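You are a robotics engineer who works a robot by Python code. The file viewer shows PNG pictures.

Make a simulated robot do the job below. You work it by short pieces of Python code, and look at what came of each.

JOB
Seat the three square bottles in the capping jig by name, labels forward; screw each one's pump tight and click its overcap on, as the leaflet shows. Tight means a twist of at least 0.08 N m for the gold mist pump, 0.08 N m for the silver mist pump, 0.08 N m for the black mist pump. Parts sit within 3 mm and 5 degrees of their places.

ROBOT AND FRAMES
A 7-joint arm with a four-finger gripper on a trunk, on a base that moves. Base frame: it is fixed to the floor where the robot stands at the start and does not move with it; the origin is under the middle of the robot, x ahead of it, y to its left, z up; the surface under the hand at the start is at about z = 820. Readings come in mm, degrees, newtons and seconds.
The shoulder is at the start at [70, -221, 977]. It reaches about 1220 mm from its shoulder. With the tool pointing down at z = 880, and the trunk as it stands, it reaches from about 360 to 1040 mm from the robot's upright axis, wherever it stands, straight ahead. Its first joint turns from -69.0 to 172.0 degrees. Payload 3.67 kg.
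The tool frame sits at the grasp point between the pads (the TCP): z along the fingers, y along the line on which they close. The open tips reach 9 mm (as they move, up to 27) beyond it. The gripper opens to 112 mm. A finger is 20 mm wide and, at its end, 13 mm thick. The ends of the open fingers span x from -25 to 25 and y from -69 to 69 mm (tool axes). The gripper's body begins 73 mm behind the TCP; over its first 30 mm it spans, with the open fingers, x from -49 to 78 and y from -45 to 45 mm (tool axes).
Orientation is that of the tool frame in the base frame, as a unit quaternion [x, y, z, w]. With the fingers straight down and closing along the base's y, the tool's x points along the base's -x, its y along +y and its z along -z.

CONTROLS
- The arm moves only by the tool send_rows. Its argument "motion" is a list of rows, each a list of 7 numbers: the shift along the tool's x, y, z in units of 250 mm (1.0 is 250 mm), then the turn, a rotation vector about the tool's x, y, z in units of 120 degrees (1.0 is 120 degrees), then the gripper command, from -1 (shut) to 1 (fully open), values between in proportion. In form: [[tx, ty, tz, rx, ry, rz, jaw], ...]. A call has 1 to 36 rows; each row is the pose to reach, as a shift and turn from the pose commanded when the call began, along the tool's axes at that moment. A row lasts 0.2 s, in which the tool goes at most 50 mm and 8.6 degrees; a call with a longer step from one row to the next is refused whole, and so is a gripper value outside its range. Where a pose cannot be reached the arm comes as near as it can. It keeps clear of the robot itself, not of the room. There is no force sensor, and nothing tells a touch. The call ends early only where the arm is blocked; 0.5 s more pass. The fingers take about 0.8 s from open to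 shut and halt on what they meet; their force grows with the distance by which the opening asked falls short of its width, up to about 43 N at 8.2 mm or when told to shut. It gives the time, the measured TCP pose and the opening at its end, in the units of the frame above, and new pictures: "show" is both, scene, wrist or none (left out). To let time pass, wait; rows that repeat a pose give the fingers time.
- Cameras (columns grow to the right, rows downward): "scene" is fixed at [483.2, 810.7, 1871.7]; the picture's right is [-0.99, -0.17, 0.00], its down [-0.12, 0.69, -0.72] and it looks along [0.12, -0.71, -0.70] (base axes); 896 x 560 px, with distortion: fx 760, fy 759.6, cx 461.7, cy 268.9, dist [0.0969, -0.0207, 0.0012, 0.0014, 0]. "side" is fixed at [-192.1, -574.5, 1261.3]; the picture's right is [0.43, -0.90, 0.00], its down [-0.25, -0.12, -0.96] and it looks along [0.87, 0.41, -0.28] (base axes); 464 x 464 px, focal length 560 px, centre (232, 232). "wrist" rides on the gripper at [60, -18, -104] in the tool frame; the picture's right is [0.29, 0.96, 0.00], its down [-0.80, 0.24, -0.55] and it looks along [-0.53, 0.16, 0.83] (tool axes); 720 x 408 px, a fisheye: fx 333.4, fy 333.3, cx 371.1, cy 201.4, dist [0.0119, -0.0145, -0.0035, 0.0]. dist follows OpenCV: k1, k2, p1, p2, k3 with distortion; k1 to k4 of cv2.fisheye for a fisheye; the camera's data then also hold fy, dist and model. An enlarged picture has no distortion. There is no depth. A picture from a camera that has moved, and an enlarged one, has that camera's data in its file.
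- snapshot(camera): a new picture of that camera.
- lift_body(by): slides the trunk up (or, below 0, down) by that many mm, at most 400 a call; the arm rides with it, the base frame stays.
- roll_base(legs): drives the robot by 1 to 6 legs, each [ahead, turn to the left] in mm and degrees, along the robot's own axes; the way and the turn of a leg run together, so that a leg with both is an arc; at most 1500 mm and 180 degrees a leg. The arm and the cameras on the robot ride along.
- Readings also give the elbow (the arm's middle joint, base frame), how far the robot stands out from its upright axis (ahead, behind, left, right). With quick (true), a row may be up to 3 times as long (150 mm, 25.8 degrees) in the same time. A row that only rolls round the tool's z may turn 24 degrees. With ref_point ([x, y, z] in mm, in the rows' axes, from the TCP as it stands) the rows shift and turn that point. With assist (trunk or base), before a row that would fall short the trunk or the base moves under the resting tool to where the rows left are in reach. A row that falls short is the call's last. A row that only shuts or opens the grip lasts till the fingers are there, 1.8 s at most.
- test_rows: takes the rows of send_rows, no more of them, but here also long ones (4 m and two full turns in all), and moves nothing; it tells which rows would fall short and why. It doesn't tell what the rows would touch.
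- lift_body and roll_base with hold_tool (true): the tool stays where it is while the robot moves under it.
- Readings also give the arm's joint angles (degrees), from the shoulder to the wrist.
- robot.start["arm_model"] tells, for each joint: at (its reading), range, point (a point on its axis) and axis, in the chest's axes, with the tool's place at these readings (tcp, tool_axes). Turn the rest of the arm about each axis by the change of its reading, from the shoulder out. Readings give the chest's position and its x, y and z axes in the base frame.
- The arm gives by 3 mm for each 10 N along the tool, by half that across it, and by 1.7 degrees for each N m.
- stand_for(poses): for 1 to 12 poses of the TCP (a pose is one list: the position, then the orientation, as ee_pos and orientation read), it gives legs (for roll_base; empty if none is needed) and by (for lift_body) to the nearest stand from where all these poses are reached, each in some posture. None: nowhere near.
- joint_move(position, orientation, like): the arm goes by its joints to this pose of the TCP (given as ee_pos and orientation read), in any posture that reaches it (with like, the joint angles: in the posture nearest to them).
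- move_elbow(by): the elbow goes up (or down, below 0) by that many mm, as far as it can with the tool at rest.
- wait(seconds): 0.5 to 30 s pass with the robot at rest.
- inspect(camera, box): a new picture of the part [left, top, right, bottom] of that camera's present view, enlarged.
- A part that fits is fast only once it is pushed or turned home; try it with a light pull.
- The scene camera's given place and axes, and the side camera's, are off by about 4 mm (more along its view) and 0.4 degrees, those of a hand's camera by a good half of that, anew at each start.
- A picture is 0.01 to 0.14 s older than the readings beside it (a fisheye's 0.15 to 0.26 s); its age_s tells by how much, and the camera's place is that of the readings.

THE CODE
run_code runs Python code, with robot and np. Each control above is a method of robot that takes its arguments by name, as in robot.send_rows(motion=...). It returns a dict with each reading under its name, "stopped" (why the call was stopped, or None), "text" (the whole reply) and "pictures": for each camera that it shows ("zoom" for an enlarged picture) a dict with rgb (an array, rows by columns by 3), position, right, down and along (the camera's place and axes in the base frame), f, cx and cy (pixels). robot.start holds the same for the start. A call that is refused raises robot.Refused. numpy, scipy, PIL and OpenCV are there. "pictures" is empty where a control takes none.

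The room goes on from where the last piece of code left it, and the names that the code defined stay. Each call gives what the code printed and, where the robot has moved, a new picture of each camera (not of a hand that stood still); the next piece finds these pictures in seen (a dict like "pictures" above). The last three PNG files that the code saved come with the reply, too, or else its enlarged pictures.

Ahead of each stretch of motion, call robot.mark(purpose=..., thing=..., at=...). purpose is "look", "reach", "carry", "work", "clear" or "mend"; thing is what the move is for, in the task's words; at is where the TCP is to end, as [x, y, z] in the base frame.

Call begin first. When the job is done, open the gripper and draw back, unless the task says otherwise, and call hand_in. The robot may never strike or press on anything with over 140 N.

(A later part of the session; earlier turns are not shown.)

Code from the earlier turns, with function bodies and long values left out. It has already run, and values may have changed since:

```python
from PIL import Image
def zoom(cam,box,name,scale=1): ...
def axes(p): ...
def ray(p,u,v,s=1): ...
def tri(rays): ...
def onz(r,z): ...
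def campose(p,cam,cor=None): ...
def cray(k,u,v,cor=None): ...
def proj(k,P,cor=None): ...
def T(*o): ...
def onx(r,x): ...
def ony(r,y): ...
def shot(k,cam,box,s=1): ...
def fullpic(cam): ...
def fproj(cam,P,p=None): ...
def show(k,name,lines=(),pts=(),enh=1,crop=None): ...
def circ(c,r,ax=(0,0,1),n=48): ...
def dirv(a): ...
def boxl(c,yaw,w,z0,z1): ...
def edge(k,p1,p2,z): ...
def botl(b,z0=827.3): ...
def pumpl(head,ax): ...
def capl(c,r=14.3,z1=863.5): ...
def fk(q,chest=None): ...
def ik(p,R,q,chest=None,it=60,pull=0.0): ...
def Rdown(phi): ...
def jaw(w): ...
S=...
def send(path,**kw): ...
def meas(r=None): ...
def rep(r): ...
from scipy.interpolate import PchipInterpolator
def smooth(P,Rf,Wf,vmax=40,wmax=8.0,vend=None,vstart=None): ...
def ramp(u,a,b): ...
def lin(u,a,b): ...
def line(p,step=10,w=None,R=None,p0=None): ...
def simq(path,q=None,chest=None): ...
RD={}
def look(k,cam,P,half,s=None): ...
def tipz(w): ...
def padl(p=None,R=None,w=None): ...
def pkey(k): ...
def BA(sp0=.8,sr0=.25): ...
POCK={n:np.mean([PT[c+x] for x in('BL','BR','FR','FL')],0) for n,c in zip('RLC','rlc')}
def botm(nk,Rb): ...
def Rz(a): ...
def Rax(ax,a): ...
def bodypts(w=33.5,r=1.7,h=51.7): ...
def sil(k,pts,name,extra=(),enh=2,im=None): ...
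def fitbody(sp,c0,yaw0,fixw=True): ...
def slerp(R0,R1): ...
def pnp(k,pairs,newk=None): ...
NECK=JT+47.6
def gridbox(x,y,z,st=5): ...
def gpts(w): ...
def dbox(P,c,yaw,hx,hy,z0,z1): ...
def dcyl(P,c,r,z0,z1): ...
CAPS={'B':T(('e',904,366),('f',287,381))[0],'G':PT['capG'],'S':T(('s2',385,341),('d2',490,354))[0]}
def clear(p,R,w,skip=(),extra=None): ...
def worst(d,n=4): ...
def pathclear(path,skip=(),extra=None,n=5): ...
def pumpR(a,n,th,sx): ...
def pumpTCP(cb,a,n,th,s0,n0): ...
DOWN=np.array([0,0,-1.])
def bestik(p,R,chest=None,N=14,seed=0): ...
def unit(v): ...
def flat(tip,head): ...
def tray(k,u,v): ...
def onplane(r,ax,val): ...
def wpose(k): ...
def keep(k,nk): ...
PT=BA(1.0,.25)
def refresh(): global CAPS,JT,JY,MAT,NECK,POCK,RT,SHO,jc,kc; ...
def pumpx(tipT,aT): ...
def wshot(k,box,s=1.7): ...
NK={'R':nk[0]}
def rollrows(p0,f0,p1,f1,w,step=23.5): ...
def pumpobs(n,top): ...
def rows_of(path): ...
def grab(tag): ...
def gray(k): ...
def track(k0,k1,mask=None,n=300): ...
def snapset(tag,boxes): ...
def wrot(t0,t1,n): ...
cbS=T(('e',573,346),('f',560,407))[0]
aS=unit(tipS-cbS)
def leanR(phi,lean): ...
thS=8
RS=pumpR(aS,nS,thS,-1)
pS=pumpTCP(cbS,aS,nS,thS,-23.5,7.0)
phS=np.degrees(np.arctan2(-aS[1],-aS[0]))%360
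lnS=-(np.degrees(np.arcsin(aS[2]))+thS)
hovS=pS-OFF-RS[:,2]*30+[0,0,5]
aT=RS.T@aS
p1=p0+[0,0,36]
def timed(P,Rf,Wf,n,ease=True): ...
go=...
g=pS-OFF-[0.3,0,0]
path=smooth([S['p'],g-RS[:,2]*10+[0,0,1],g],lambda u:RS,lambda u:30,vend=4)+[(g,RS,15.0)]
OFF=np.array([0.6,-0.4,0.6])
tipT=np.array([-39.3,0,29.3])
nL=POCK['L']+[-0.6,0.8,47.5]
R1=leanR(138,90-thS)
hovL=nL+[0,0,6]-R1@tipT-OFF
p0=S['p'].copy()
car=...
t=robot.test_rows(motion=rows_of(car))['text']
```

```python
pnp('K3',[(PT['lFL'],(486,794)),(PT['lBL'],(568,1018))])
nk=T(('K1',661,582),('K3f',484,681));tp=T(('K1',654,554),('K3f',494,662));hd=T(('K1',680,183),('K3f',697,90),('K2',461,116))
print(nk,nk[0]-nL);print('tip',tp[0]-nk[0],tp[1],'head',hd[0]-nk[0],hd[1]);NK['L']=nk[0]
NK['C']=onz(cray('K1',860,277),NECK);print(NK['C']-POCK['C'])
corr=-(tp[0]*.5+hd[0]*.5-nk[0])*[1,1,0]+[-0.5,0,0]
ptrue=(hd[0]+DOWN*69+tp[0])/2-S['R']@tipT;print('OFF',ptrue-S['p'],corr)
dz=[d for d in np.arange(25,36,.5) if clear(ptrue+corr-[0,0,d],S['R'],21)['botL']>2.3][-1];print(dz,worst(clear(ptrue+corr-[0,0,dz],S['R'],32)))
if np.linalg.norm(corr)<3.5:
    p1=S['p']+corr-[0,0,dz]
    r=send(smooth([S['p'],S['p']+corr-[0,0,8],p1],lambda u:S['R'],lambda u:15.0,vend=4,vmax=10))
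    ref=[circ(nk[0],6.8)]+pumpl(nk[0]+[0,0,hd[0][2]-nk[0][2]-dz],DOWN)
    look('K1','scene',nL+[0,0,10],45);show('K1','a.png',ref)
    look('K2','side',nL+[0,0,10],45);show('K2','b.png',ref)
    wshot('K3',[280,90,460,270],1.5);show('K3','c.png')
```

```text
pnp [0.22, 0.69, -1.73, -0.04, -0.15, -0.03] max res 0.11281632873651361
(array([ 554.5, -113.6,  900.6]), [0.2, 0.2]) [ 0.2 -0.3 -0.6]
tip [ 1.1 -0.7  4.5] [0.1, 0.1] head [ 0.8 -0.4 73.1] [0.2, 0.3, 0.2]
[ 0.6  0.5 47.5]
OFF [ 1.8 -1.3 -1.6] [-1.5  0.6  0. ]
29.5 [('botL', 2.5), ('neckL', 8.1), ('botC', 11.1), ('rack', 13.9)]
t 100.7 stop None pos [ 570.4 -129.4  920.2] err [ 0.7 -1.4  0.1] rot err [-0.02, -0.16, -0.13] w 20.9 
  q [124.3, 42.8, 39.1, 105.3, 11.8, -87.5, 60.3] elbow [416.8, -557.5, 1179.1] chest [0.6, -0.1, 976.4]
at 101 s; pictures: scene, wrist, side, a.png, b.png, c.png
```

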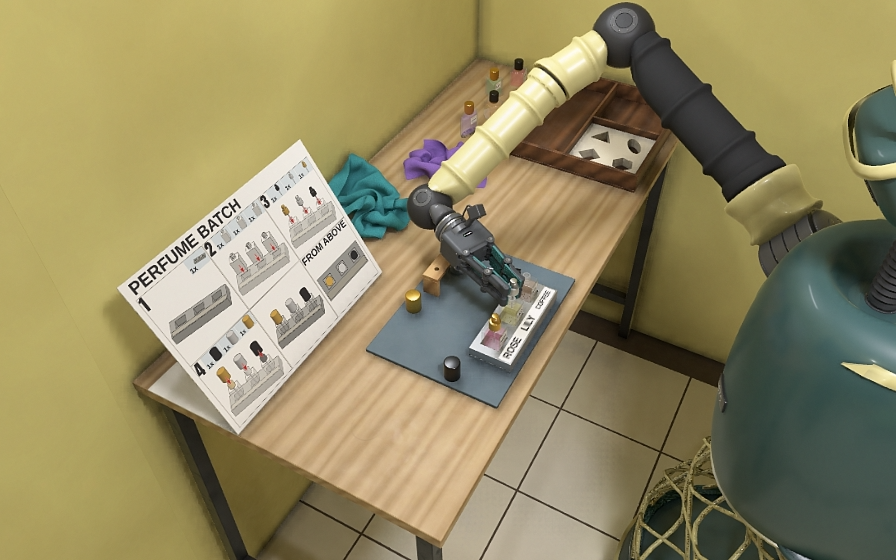

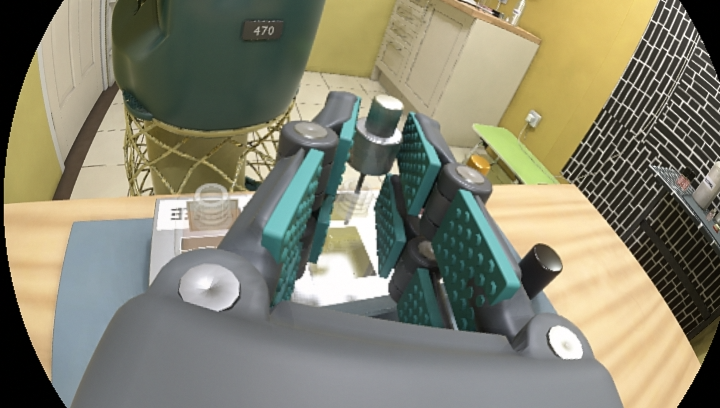

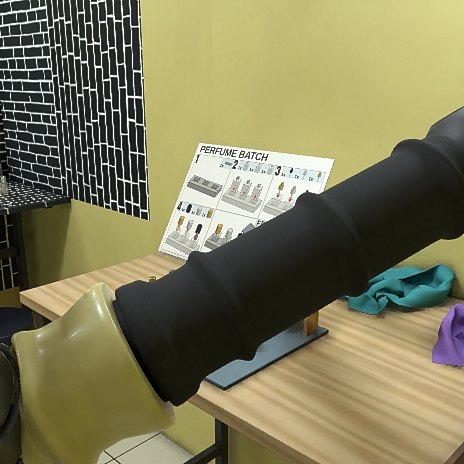

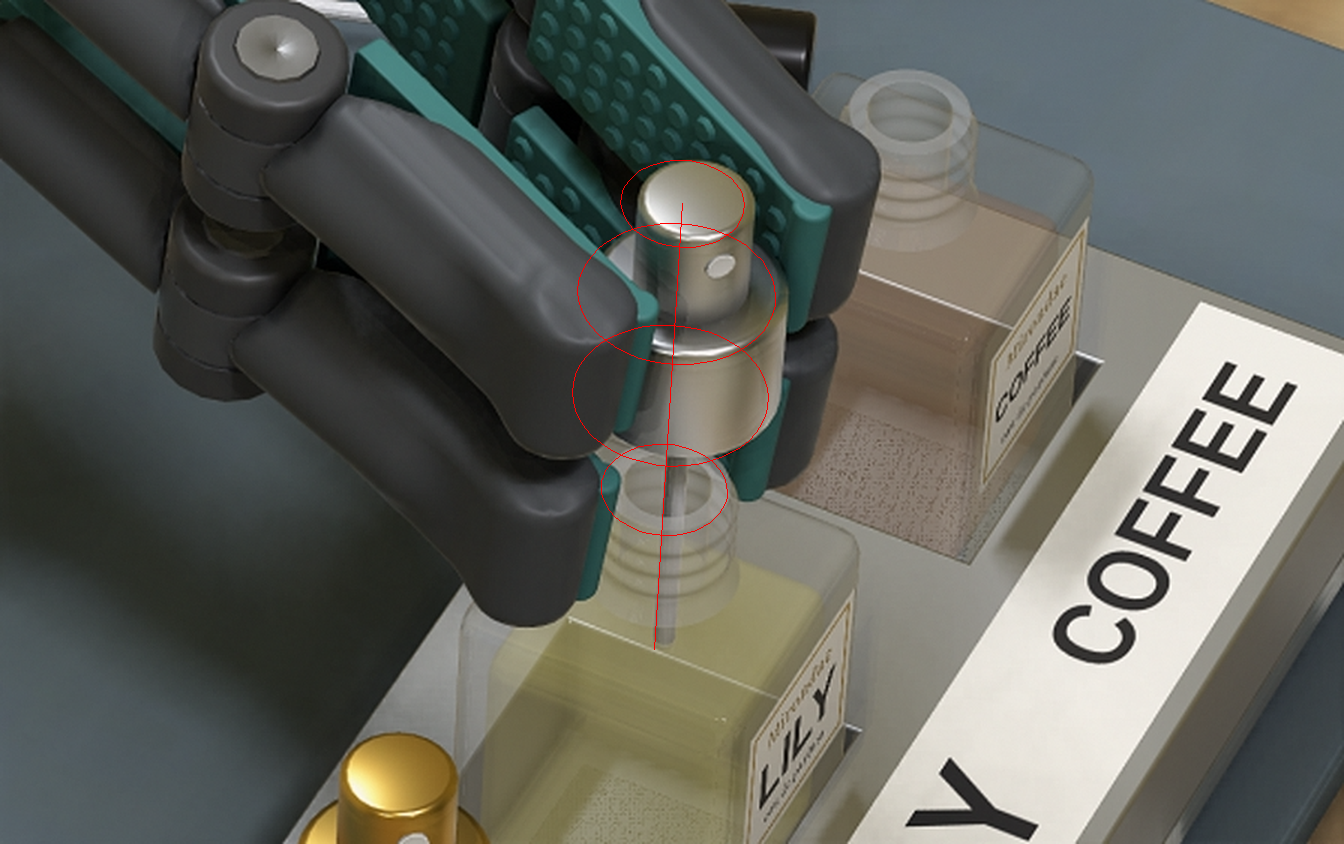

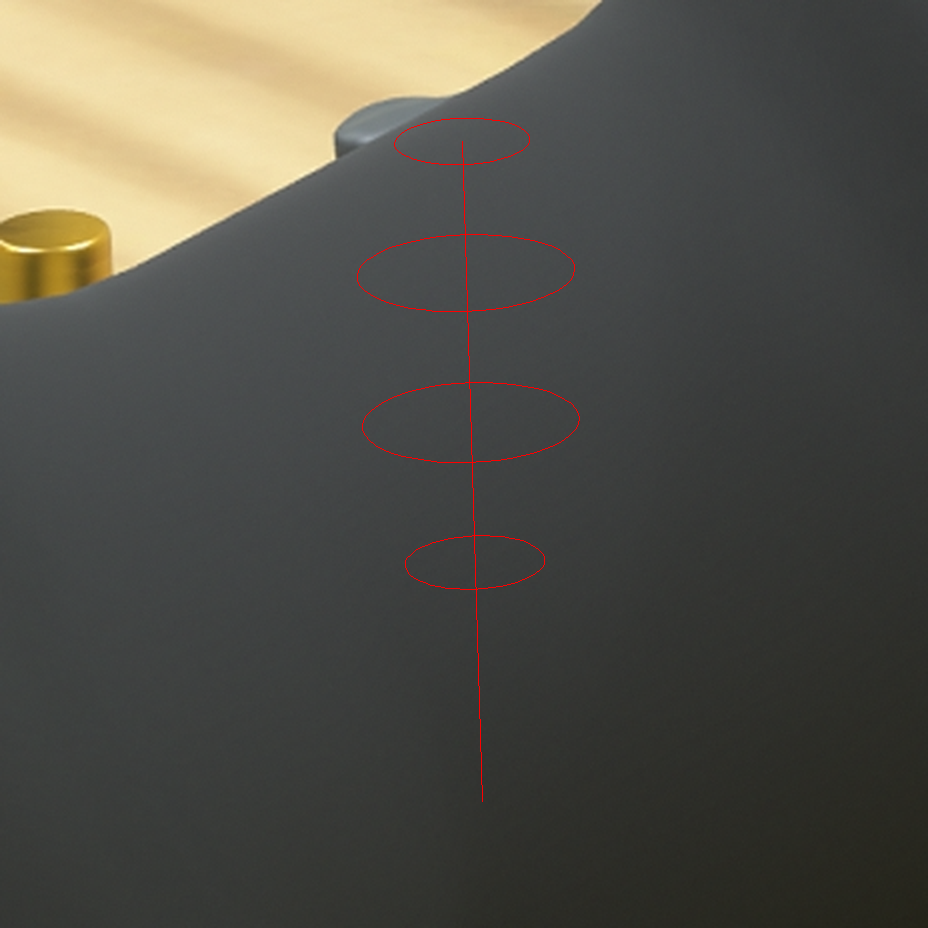

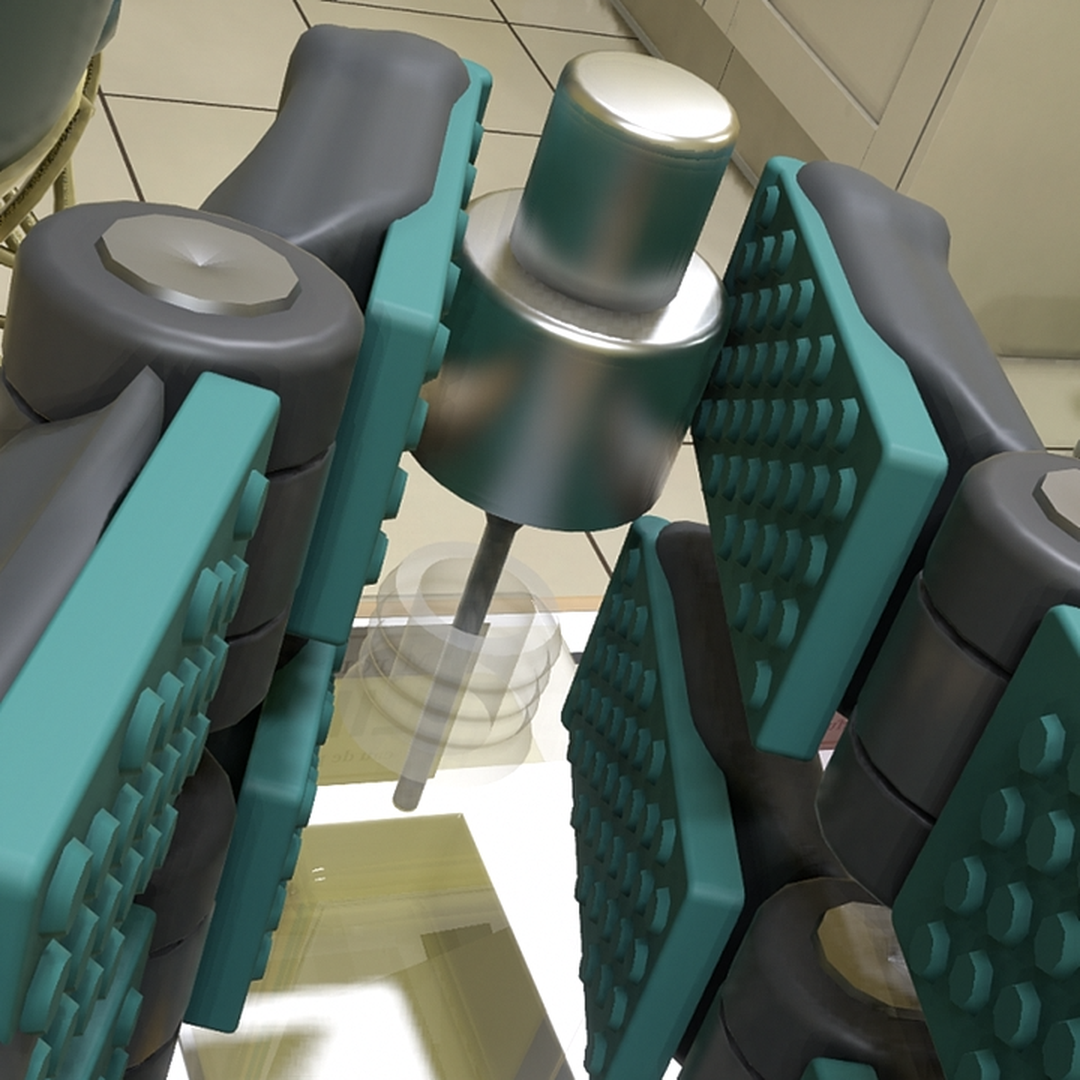

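```python
p1=S['p']+[0.6,-0.3,-1.5];R0=S['R']
robot.mark(purpose='clear',thing='silver mist pump',at=list(p1))
r=send([(p1,R0,15.0),(p1,R0,32)])
look('K1','scene',nL+[0,0,10],45);show('K1','a.png',[circ(nk[0],6.8)]+pumpl(nk[0]+[0,0,22.5],DOWN))
wshot('K3',[280,90,460,270],1.5);show('K3','c.png')
```

```text
t 102.2 stop None pos [ 571.8 -130.1  919.5] err [ 1.5 -1.8  0.9] rot err [0.01, -0.08, -0.11] w 31.5 
  q [124.0, 42.9, 39.6, 105.2, 11.7, -87.4, 60.7] elbow [417.8, -559.7, 1176.7] chest [0.1, -0.3, 977.4]
at 102 s; pictures: scene, wrist, side, a.png, c.png
```

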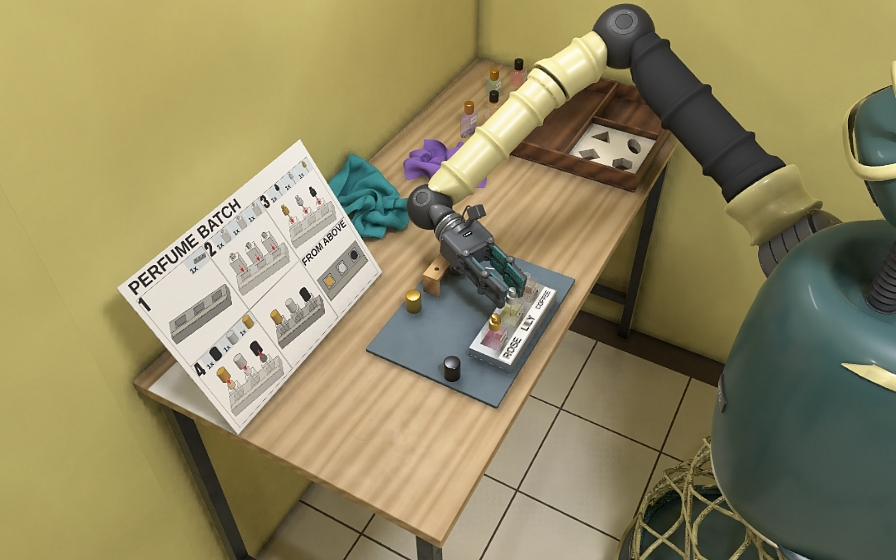

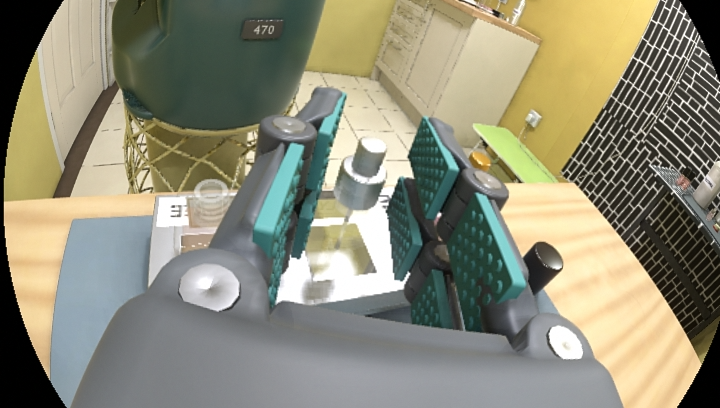

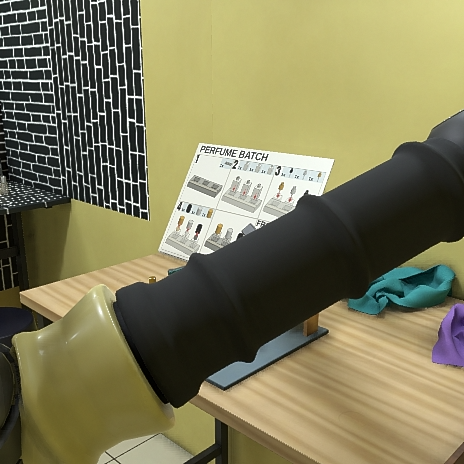

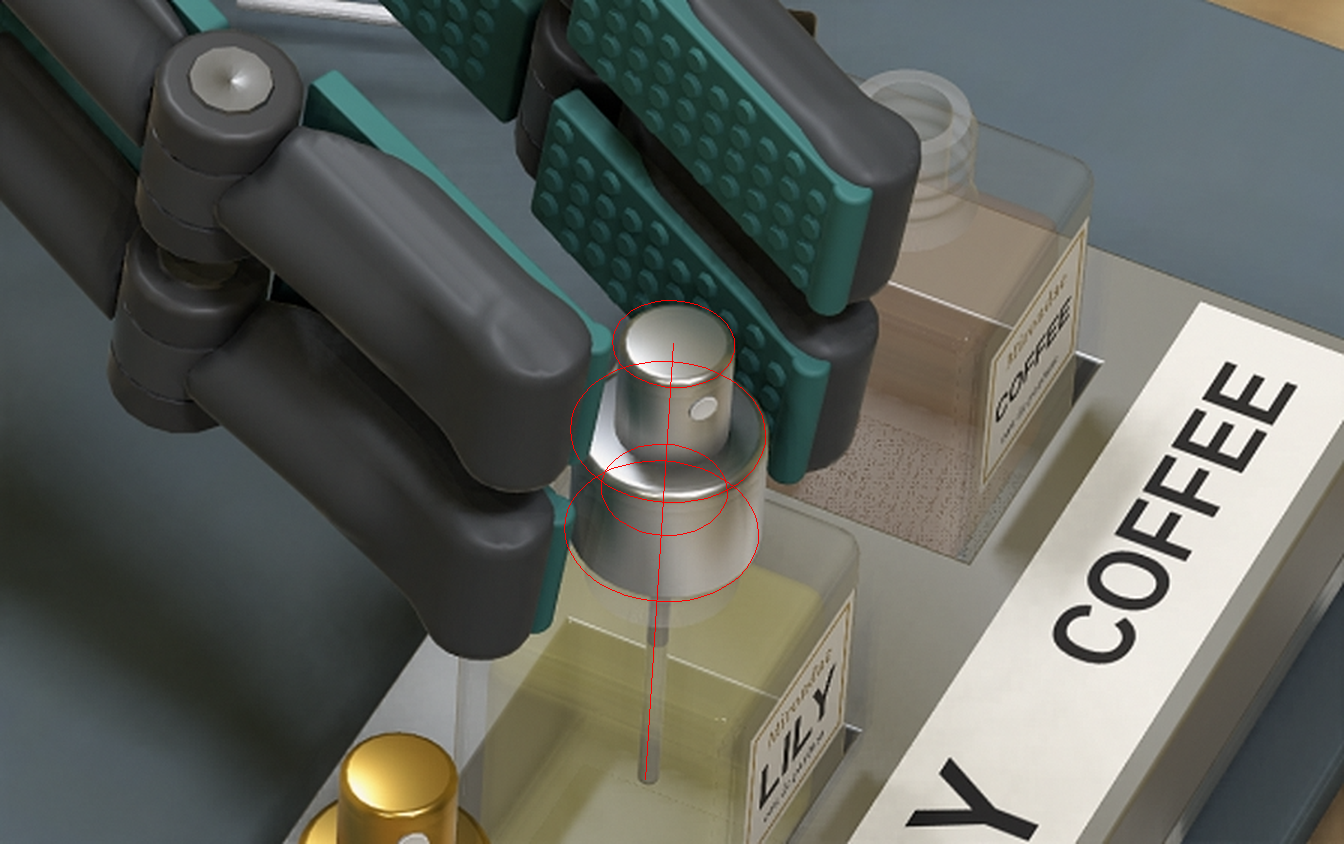

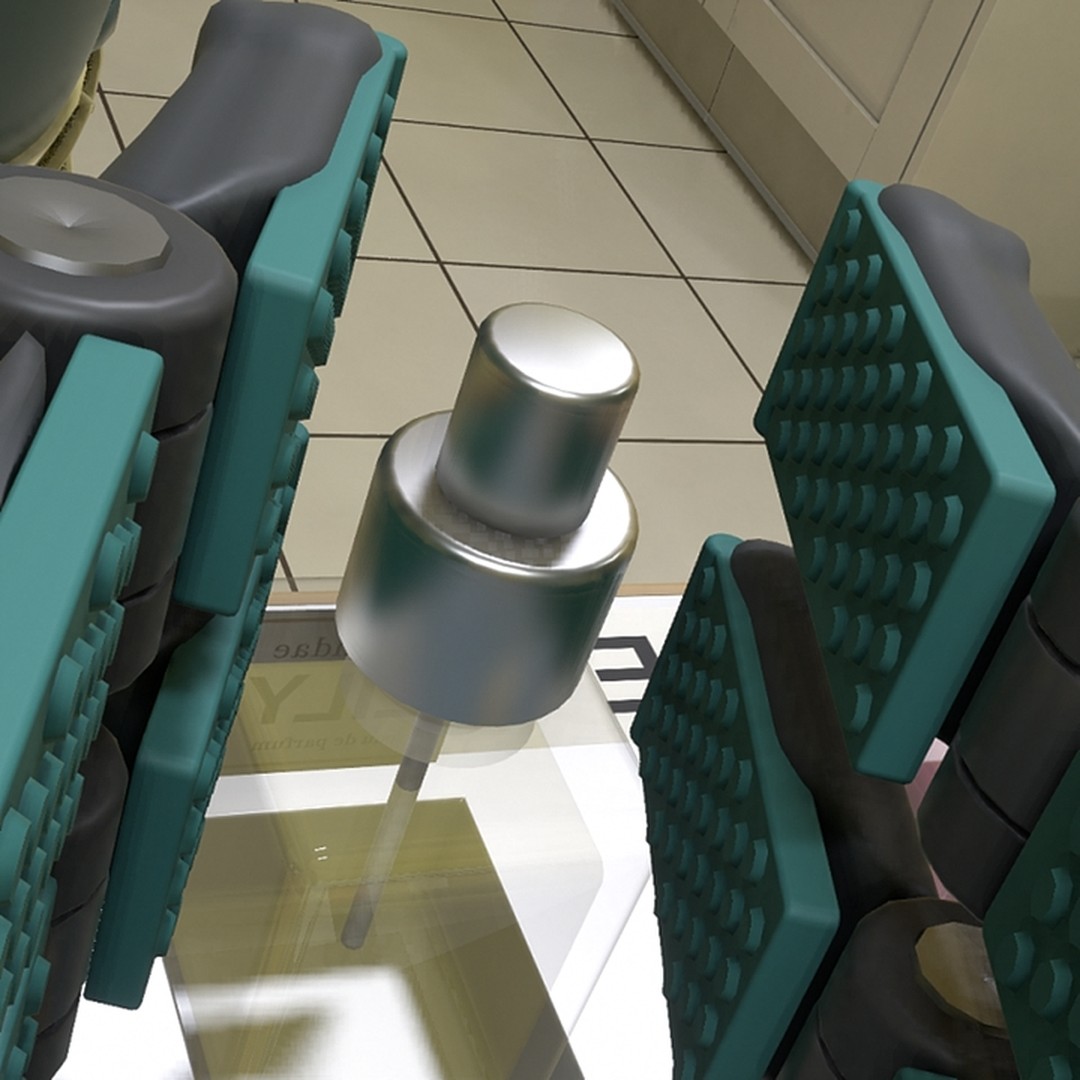

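```python
OFF=np.array([1.3,-0.6,-0.3]);pumpobs('L',NK['L'][2]+22.5)
def regrip(n,phi,h0,lean0):
    p0=S['p'].copy();g=np.r_[NK[n][:2],924.5]-OFF
    path=smooth([p0,p0*.5+g*.5+[0,0,16],g+[0,0,16],g],lambda u:leanR(h0+(phi-h0)*lin(u,.25,.85),lean0*(1-lin(u,.04,.8))),lambda u:32+8*lin(u,0,.2)-9*lin(u,.8,1),vend=5,wmax=8.45)
    return path,g
path,g=regrip('L',230,138,90-thS)
print(len(path),pathclear([(p+OFF,R,w) for p,R,w in path]))
s1=[(g,Rdown(230),14.5)]+rollrows(g,230,g+[0,0,-0.9],90,14.5,step=18)
t=robot.test_rows(motion=rows_of(path+s1))['text'];print(t)
if 'every row' in t:
    robot.mark(purpose='reach',thing='silver mist pump',at=list(g));r=send(path+s1[:1])
    wshot('L3',[290,60,460,230],1.3);show('L3','b.png');print('pump in tool',onplane(tray('L3',430,705),2,1.2))
    if 17<r['grip_width']<20:
        robot.mark(purpose='work',thing='silver mist pump',at=list(g+[0,0,-5]));r=send(s1[1:])
        wshot('L3',[290,60,460,230],1.3);show('L3','c.png')
        look('L1','scene',NK['L']+[0,0,5],42);show('L1','a.png',[circ(NK['L'],6.8)],pts=[PT[k] for k in['lBL','lFL','lFR']])
```

```text
18 [('pumpL', (5.6, 17)), ('botL', (7.5, 0)), ('neckL', (7.8, 17)), ('botC', (17.0, 0)), ('botR', (17.2, 17))]
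every row is in reach
t 106.7 stop None pos [ 555.1 -111.7  926.6] err [1.9 1.3 1.8] rot err [0.21, 0.1, 0.21] w 17.9 
  q [142.9, 37.8, 50.9, 125.3, -56.4, -68.5, 16.4] elbow [348.4, -516.1, 1303.8] chest [0.5, 0.1, 975.2]
pump in tool [ 0.2 -0.1  1.2]
t 108.7 stop None pos [ 553.7 -112.9  924.7] err [0.5 0.1 0.8] rot err [0.08, -0.24, 0.0] w 17.9 
  q [161.6, 16.2, 25.3, 125.6, -30.5, -47.7, 132.1] elbow [260.2, -350.1, 1443.6] chest [0.1, 0.1, 976.2]
at 109 s; pictures: scene, wrist, side, b.png, c.png, a.png
```

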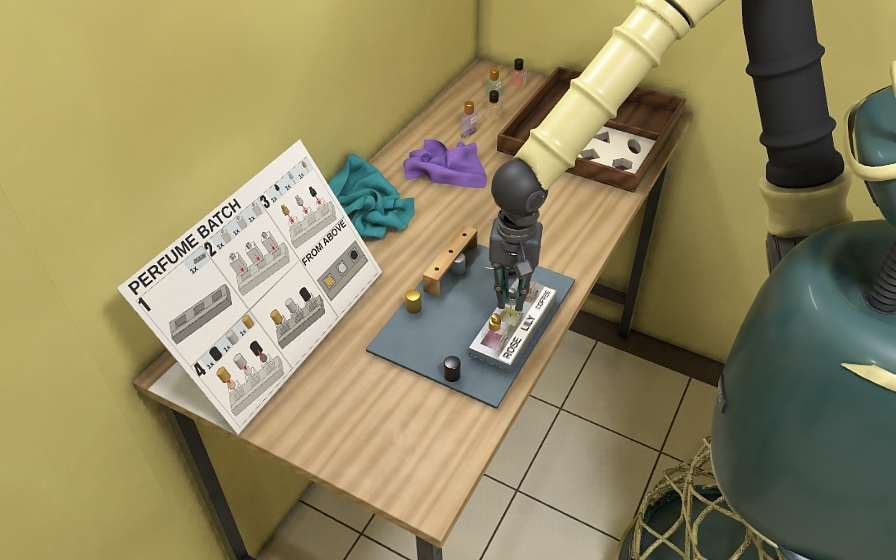

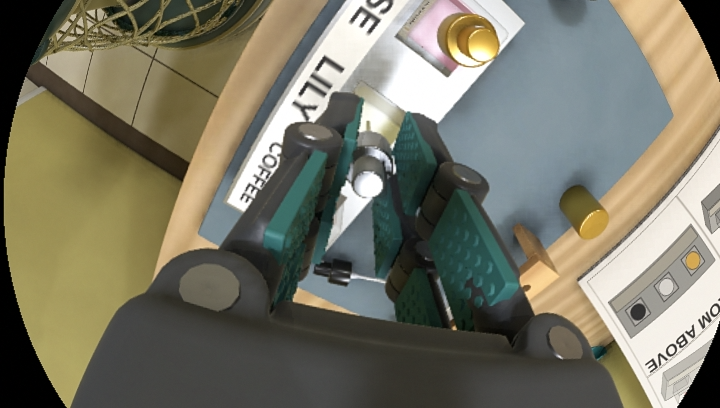

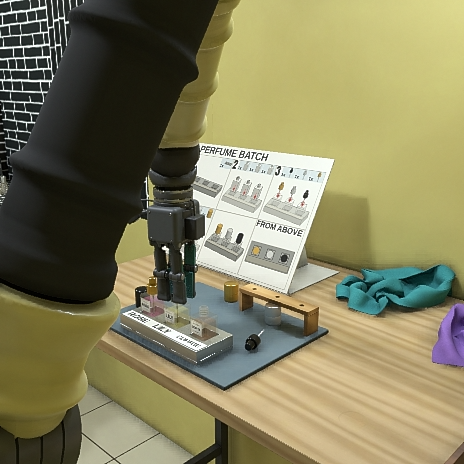

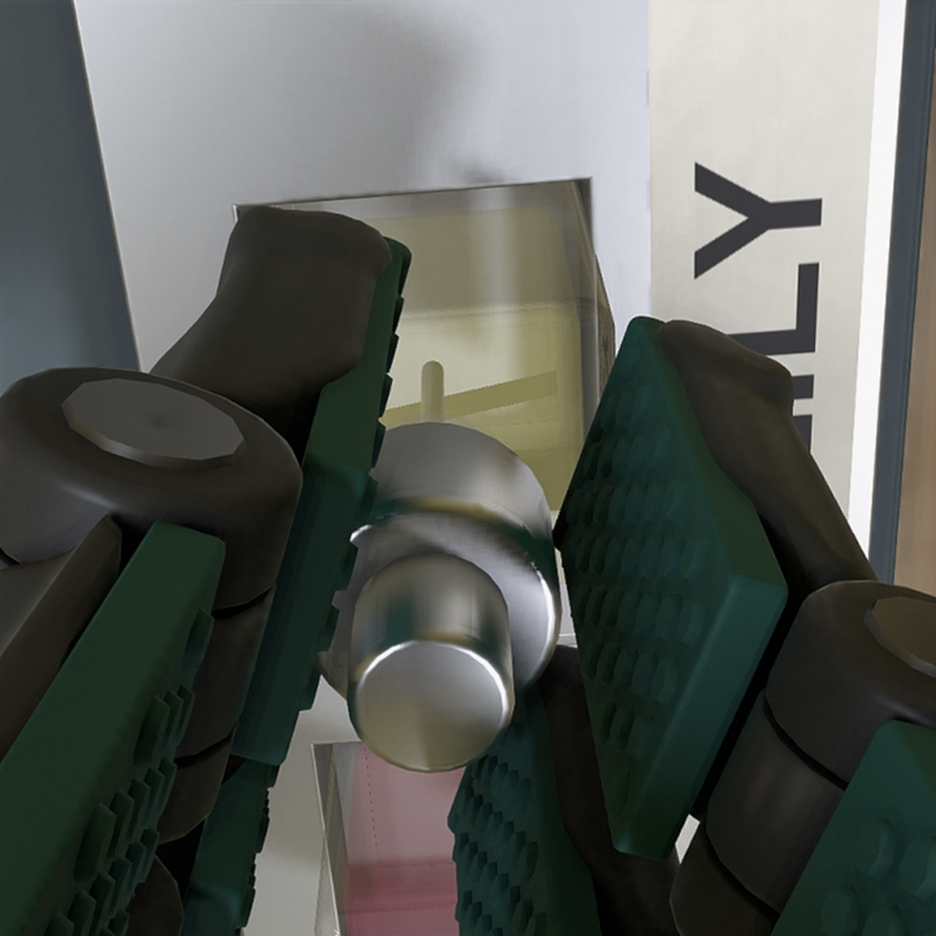

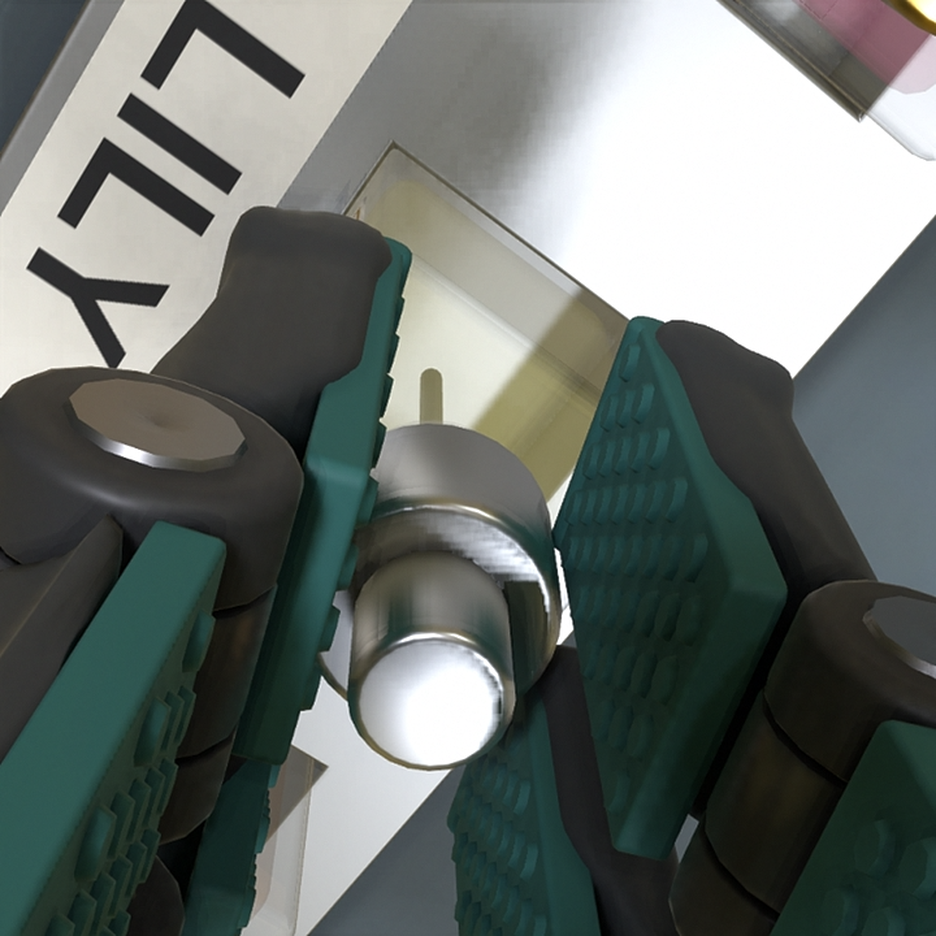

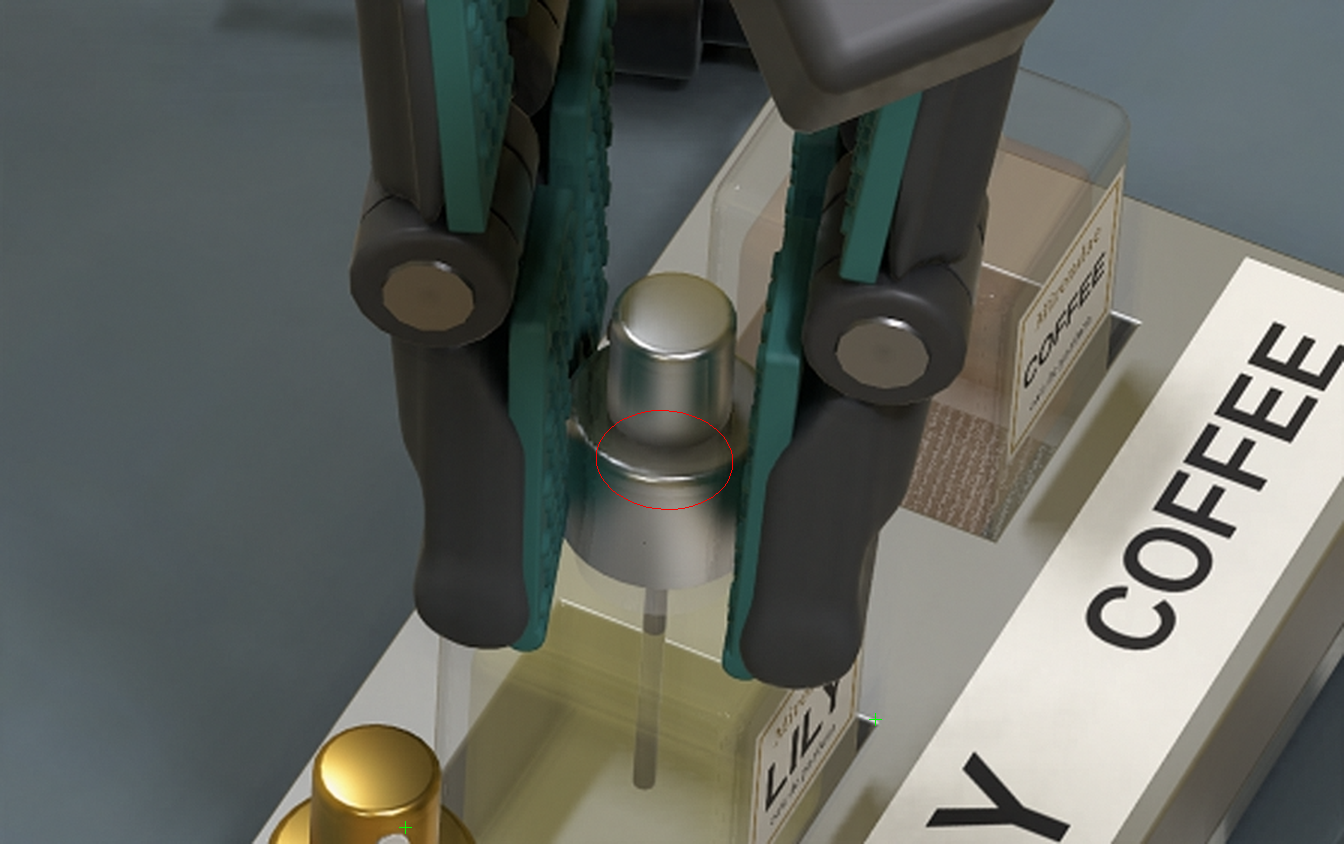

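```python
def stroke(f0,f1,f2,dz,w,slow=0):
    g=S['p'].copy();back=[(g,S['R'],30)]+rollrows(g,f0,g,f1,30)
    t=robot.test_rows(motion=rows_of(back))['text']
    if 'every row' not in t: print(t);return False
    send(back)
    e=g+[0,0,-dz]
    fw=[(g,S['R'],w)]+rollrows(g,f1,e,f2+slow,w,step=19)+(rollrows(e,f2+slow,e,f2,w,step=11) if slow else [])
    t=robot.test_rows(motion=rows_of(fw))['text']
    if 'every row' not in t: print(t);return False
    send(fw);return True
robot.mark(purpose='work',thing='silver mist pump',at=list(S['p']+[0,0,-4.2]))
if stroke(90,395,80,2.2,14.5):
    look('L1','scene',NK['L']+[0,0,5],42);show('L1','b.png',[circ(NK['L'],6.8)],pts=[PT[k] for k in['lBL','lFL','lFR']])
    if stroke(80,395,90,2.2,13.0,slow=44):
        wshot('L3',[290,60,460,230],1.3);show('L3','c.png')
        look('L1','scene',NK['L']+[0,0,5],42);show('L1','a.png',[circ(NK['L'],6.8)],pts=[PT[k] for k in['lBL','lFL','lFR']])
```

```text
t 112.3 stop None pos [ 553.4 -112.2  924.7] err [0.2 0.8 0.8] rot err [0.18, -0.18, 0.06] w 29.5 
  q [123.4, 45.5, 73.8, 125.6, -66.6, -83.7, -139.5] elbow [399.3, -564.9, 1184.0] chest [0.0, -0.1, 976.7]
t 116.7 stop None pos [ 554.3 -113.2  924.5] err [ 1.1 -0.2  2.8] rot err [-0.19, -0.31, -0.14] w 17.8 
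  q [162.0, 15.0, 24.5, 125.7, -29.2, -47.0, 141.0] elbow [260.7, -341.4, 1446.2] chest [0.2, -0.4, 976.3]
t 120.8 stop None pos [ 556.  -112.7  922.1] err [2.8 0.3 0.4] rot err [0.18, -0.18, 0.02] w 30.3 
  q [122.7, 45.6, 74.2, 125.7, -67.1, -83.8, -139.3] elbow [400.9, -568.6, 1179.2] chest [-0.2, -0.8, 978.3]
t 125.3 stop None pos [ 554.3 -113.4  919.5] err [ 1.1 -0.4  0. ] rot err [0.16, -0.49, 0.08] w 18.3 
  q [160.3, 18.0, 26.8, 125.9, -33.8, -48.2, 135.0] elbow [267.7, -368.0, 1438.3] chest [0.4, -0.2, 977.5]
at 125 s; pictures: scene, wrist, side, b.png, c.png, a.png
```

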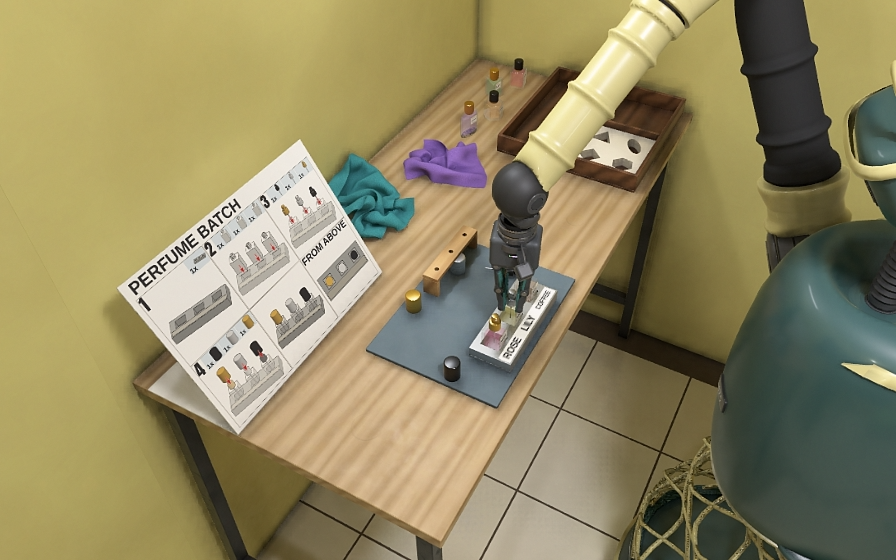

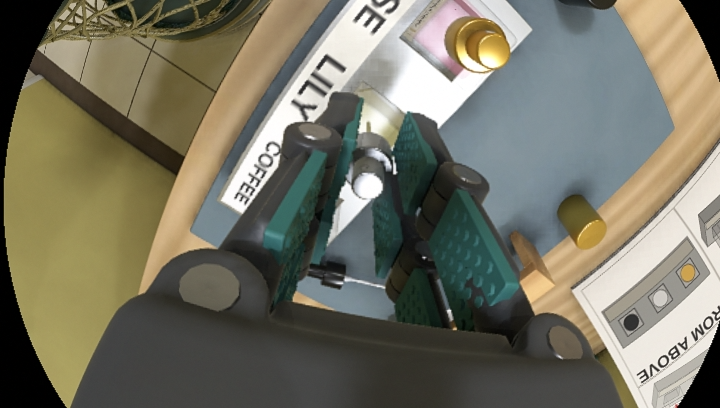

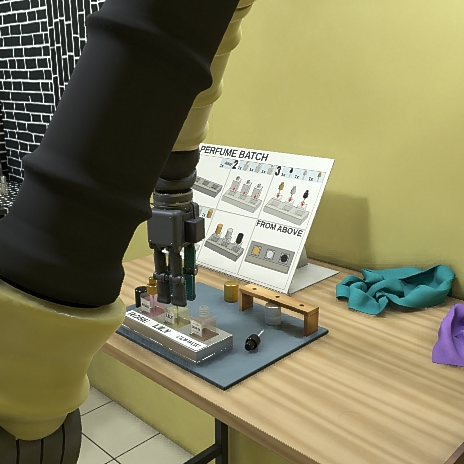

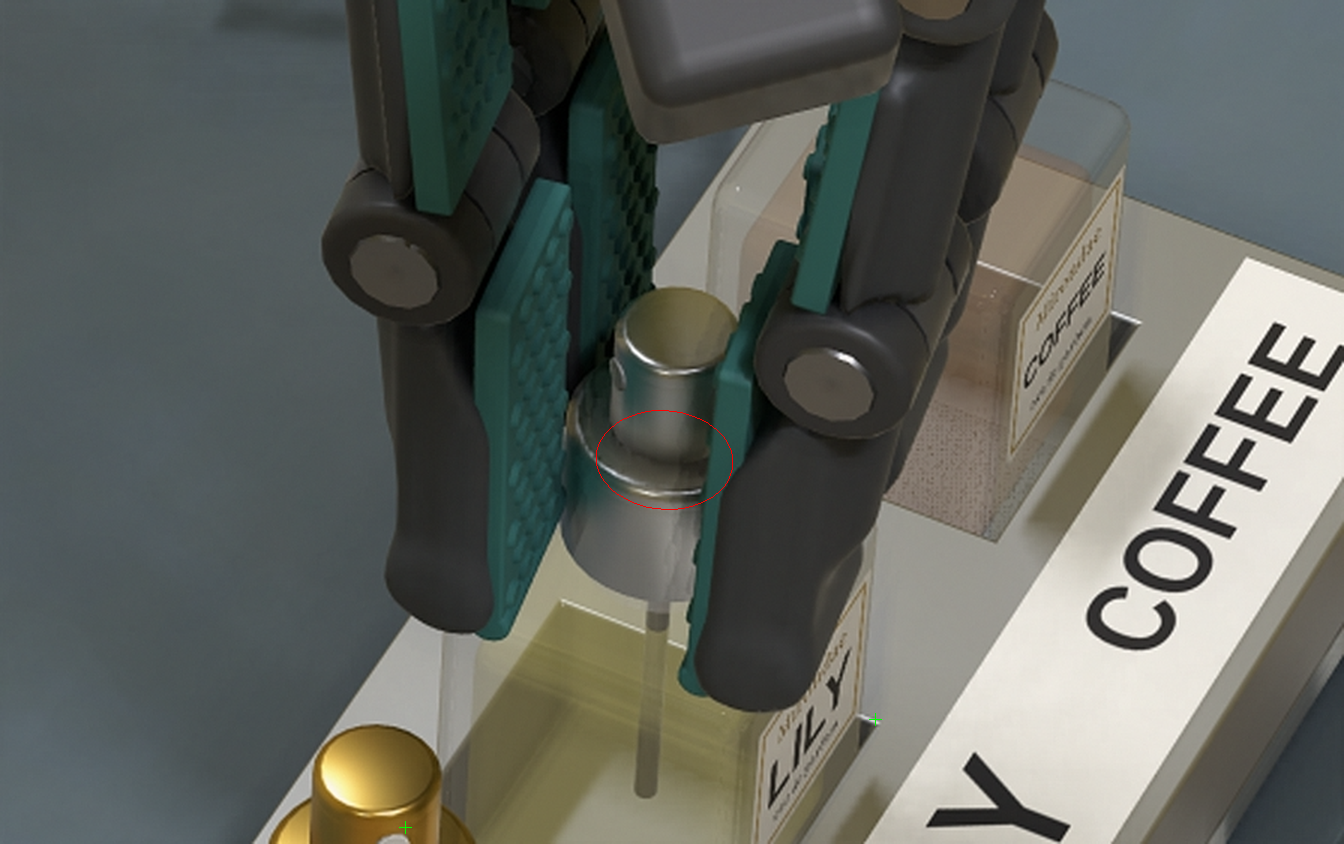

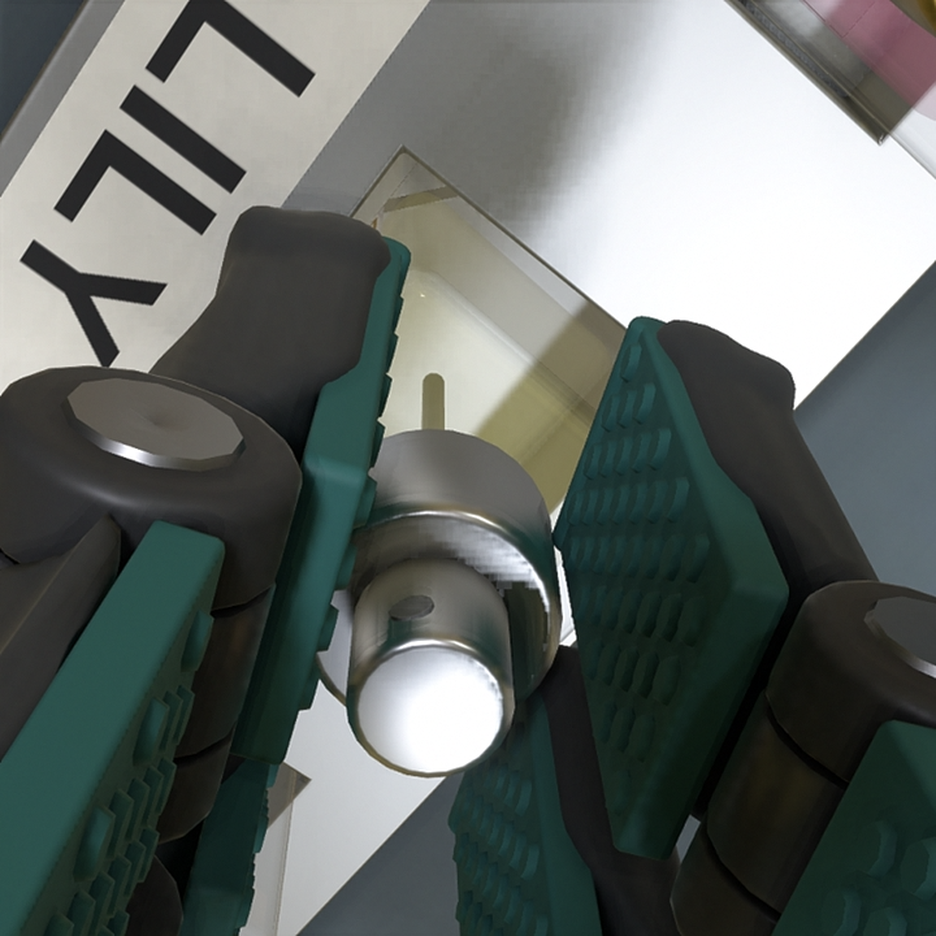

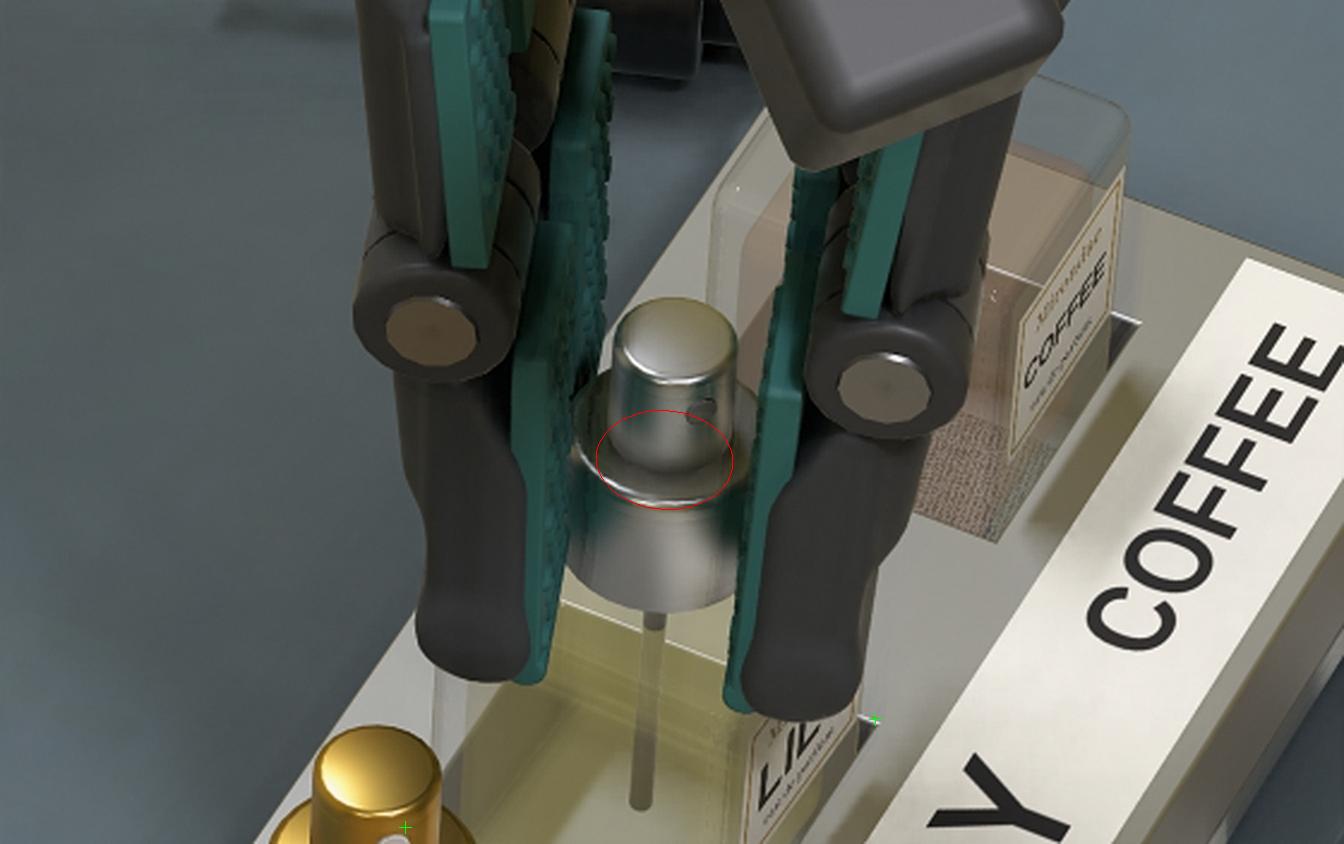

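```python
import inspect as I
r=robot.snapshot(camera='scene');Image.fromarray(r['pictures']['scene']['rgb']).resize((1344,840),Image.LANCZOS).save('a.png')
look('s1','scene',np.array([585,-230,840]),70);show('s1','b.png',lines=pumpl(PT['Bk_head'],unit(PT['Bk_tip']-PT['Bk_head'])) if False else ())
r=robot.snapshot(camera='side');Image.fromarray(r['pictures']['side']['rgb']).resize((928,928),Image.LANCZOS).save('c.png')
print({k:np.round(v,1).tolist() for k,v in PT.items()})
```

```text
{'jBL': [615.9, -29.5, 853.6], 'jBR': [551.9, -218.2, 853.6], 'jFR': [477.0, -192.7, 853.6], 'rBL': [598.5, -41.4, 853.6], 'rBR': [586.7, -75.2, 853.7], 'rFR': [552.9, -63.9, 853.8], 'rFL': [564.4, -29.9, 853.7], 'lBL': [577.5, -102.7, 853.6], 'lBR': [566.1, -136.7, 853.7], 'lFR': [532.1, -125.5, 853.7], 'lFL': [543.7, -91.3, 853.7], 'cBL': [556.8, -164.2, 853.6], 'cBR': [545.1, -198.2, 853.7], 'cFR': [511.0, -186.6, 853.7], 'cFL': [522.8, -152.7, 853.7], 'kBL': [727.0, -172.8, 873.6], 'kFL': [696.8, -162.6, 873.6], 'kFR': [645.8, -313.2, 873.6], 'kBR': [675.7, -323.6, 873.6], 'h1': [704.2, -191.0, 873.7], 'h2': [686.6, -243.0, 873.7], 'h3': [669.0, -295.0, 873.7], 'Sg_tip': [643.4, 17.4, 871.3], 'Gd_tip': [658.2, -150.4, 838.3], 'Bk_tip': [619.5, -246.3, 838.2], 'Bk_head': [550.5, -245.5, 838.1], 'Gd_head': [613.8, -97.6, 839.6], 'capB': [637.3, 14.7, 863.4], 'capG': [735.9, -127.4, 863.6], 'nR': [729.1, -62.6, 893.7], 'nC': [635.2, -77.5, 893.2], 'nL': [605.4, -270.1, 893.5], 'jFL': [540.9, -4.3, 853.6]}
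at 125 s; pictures: a.png, b.png, c.png
```

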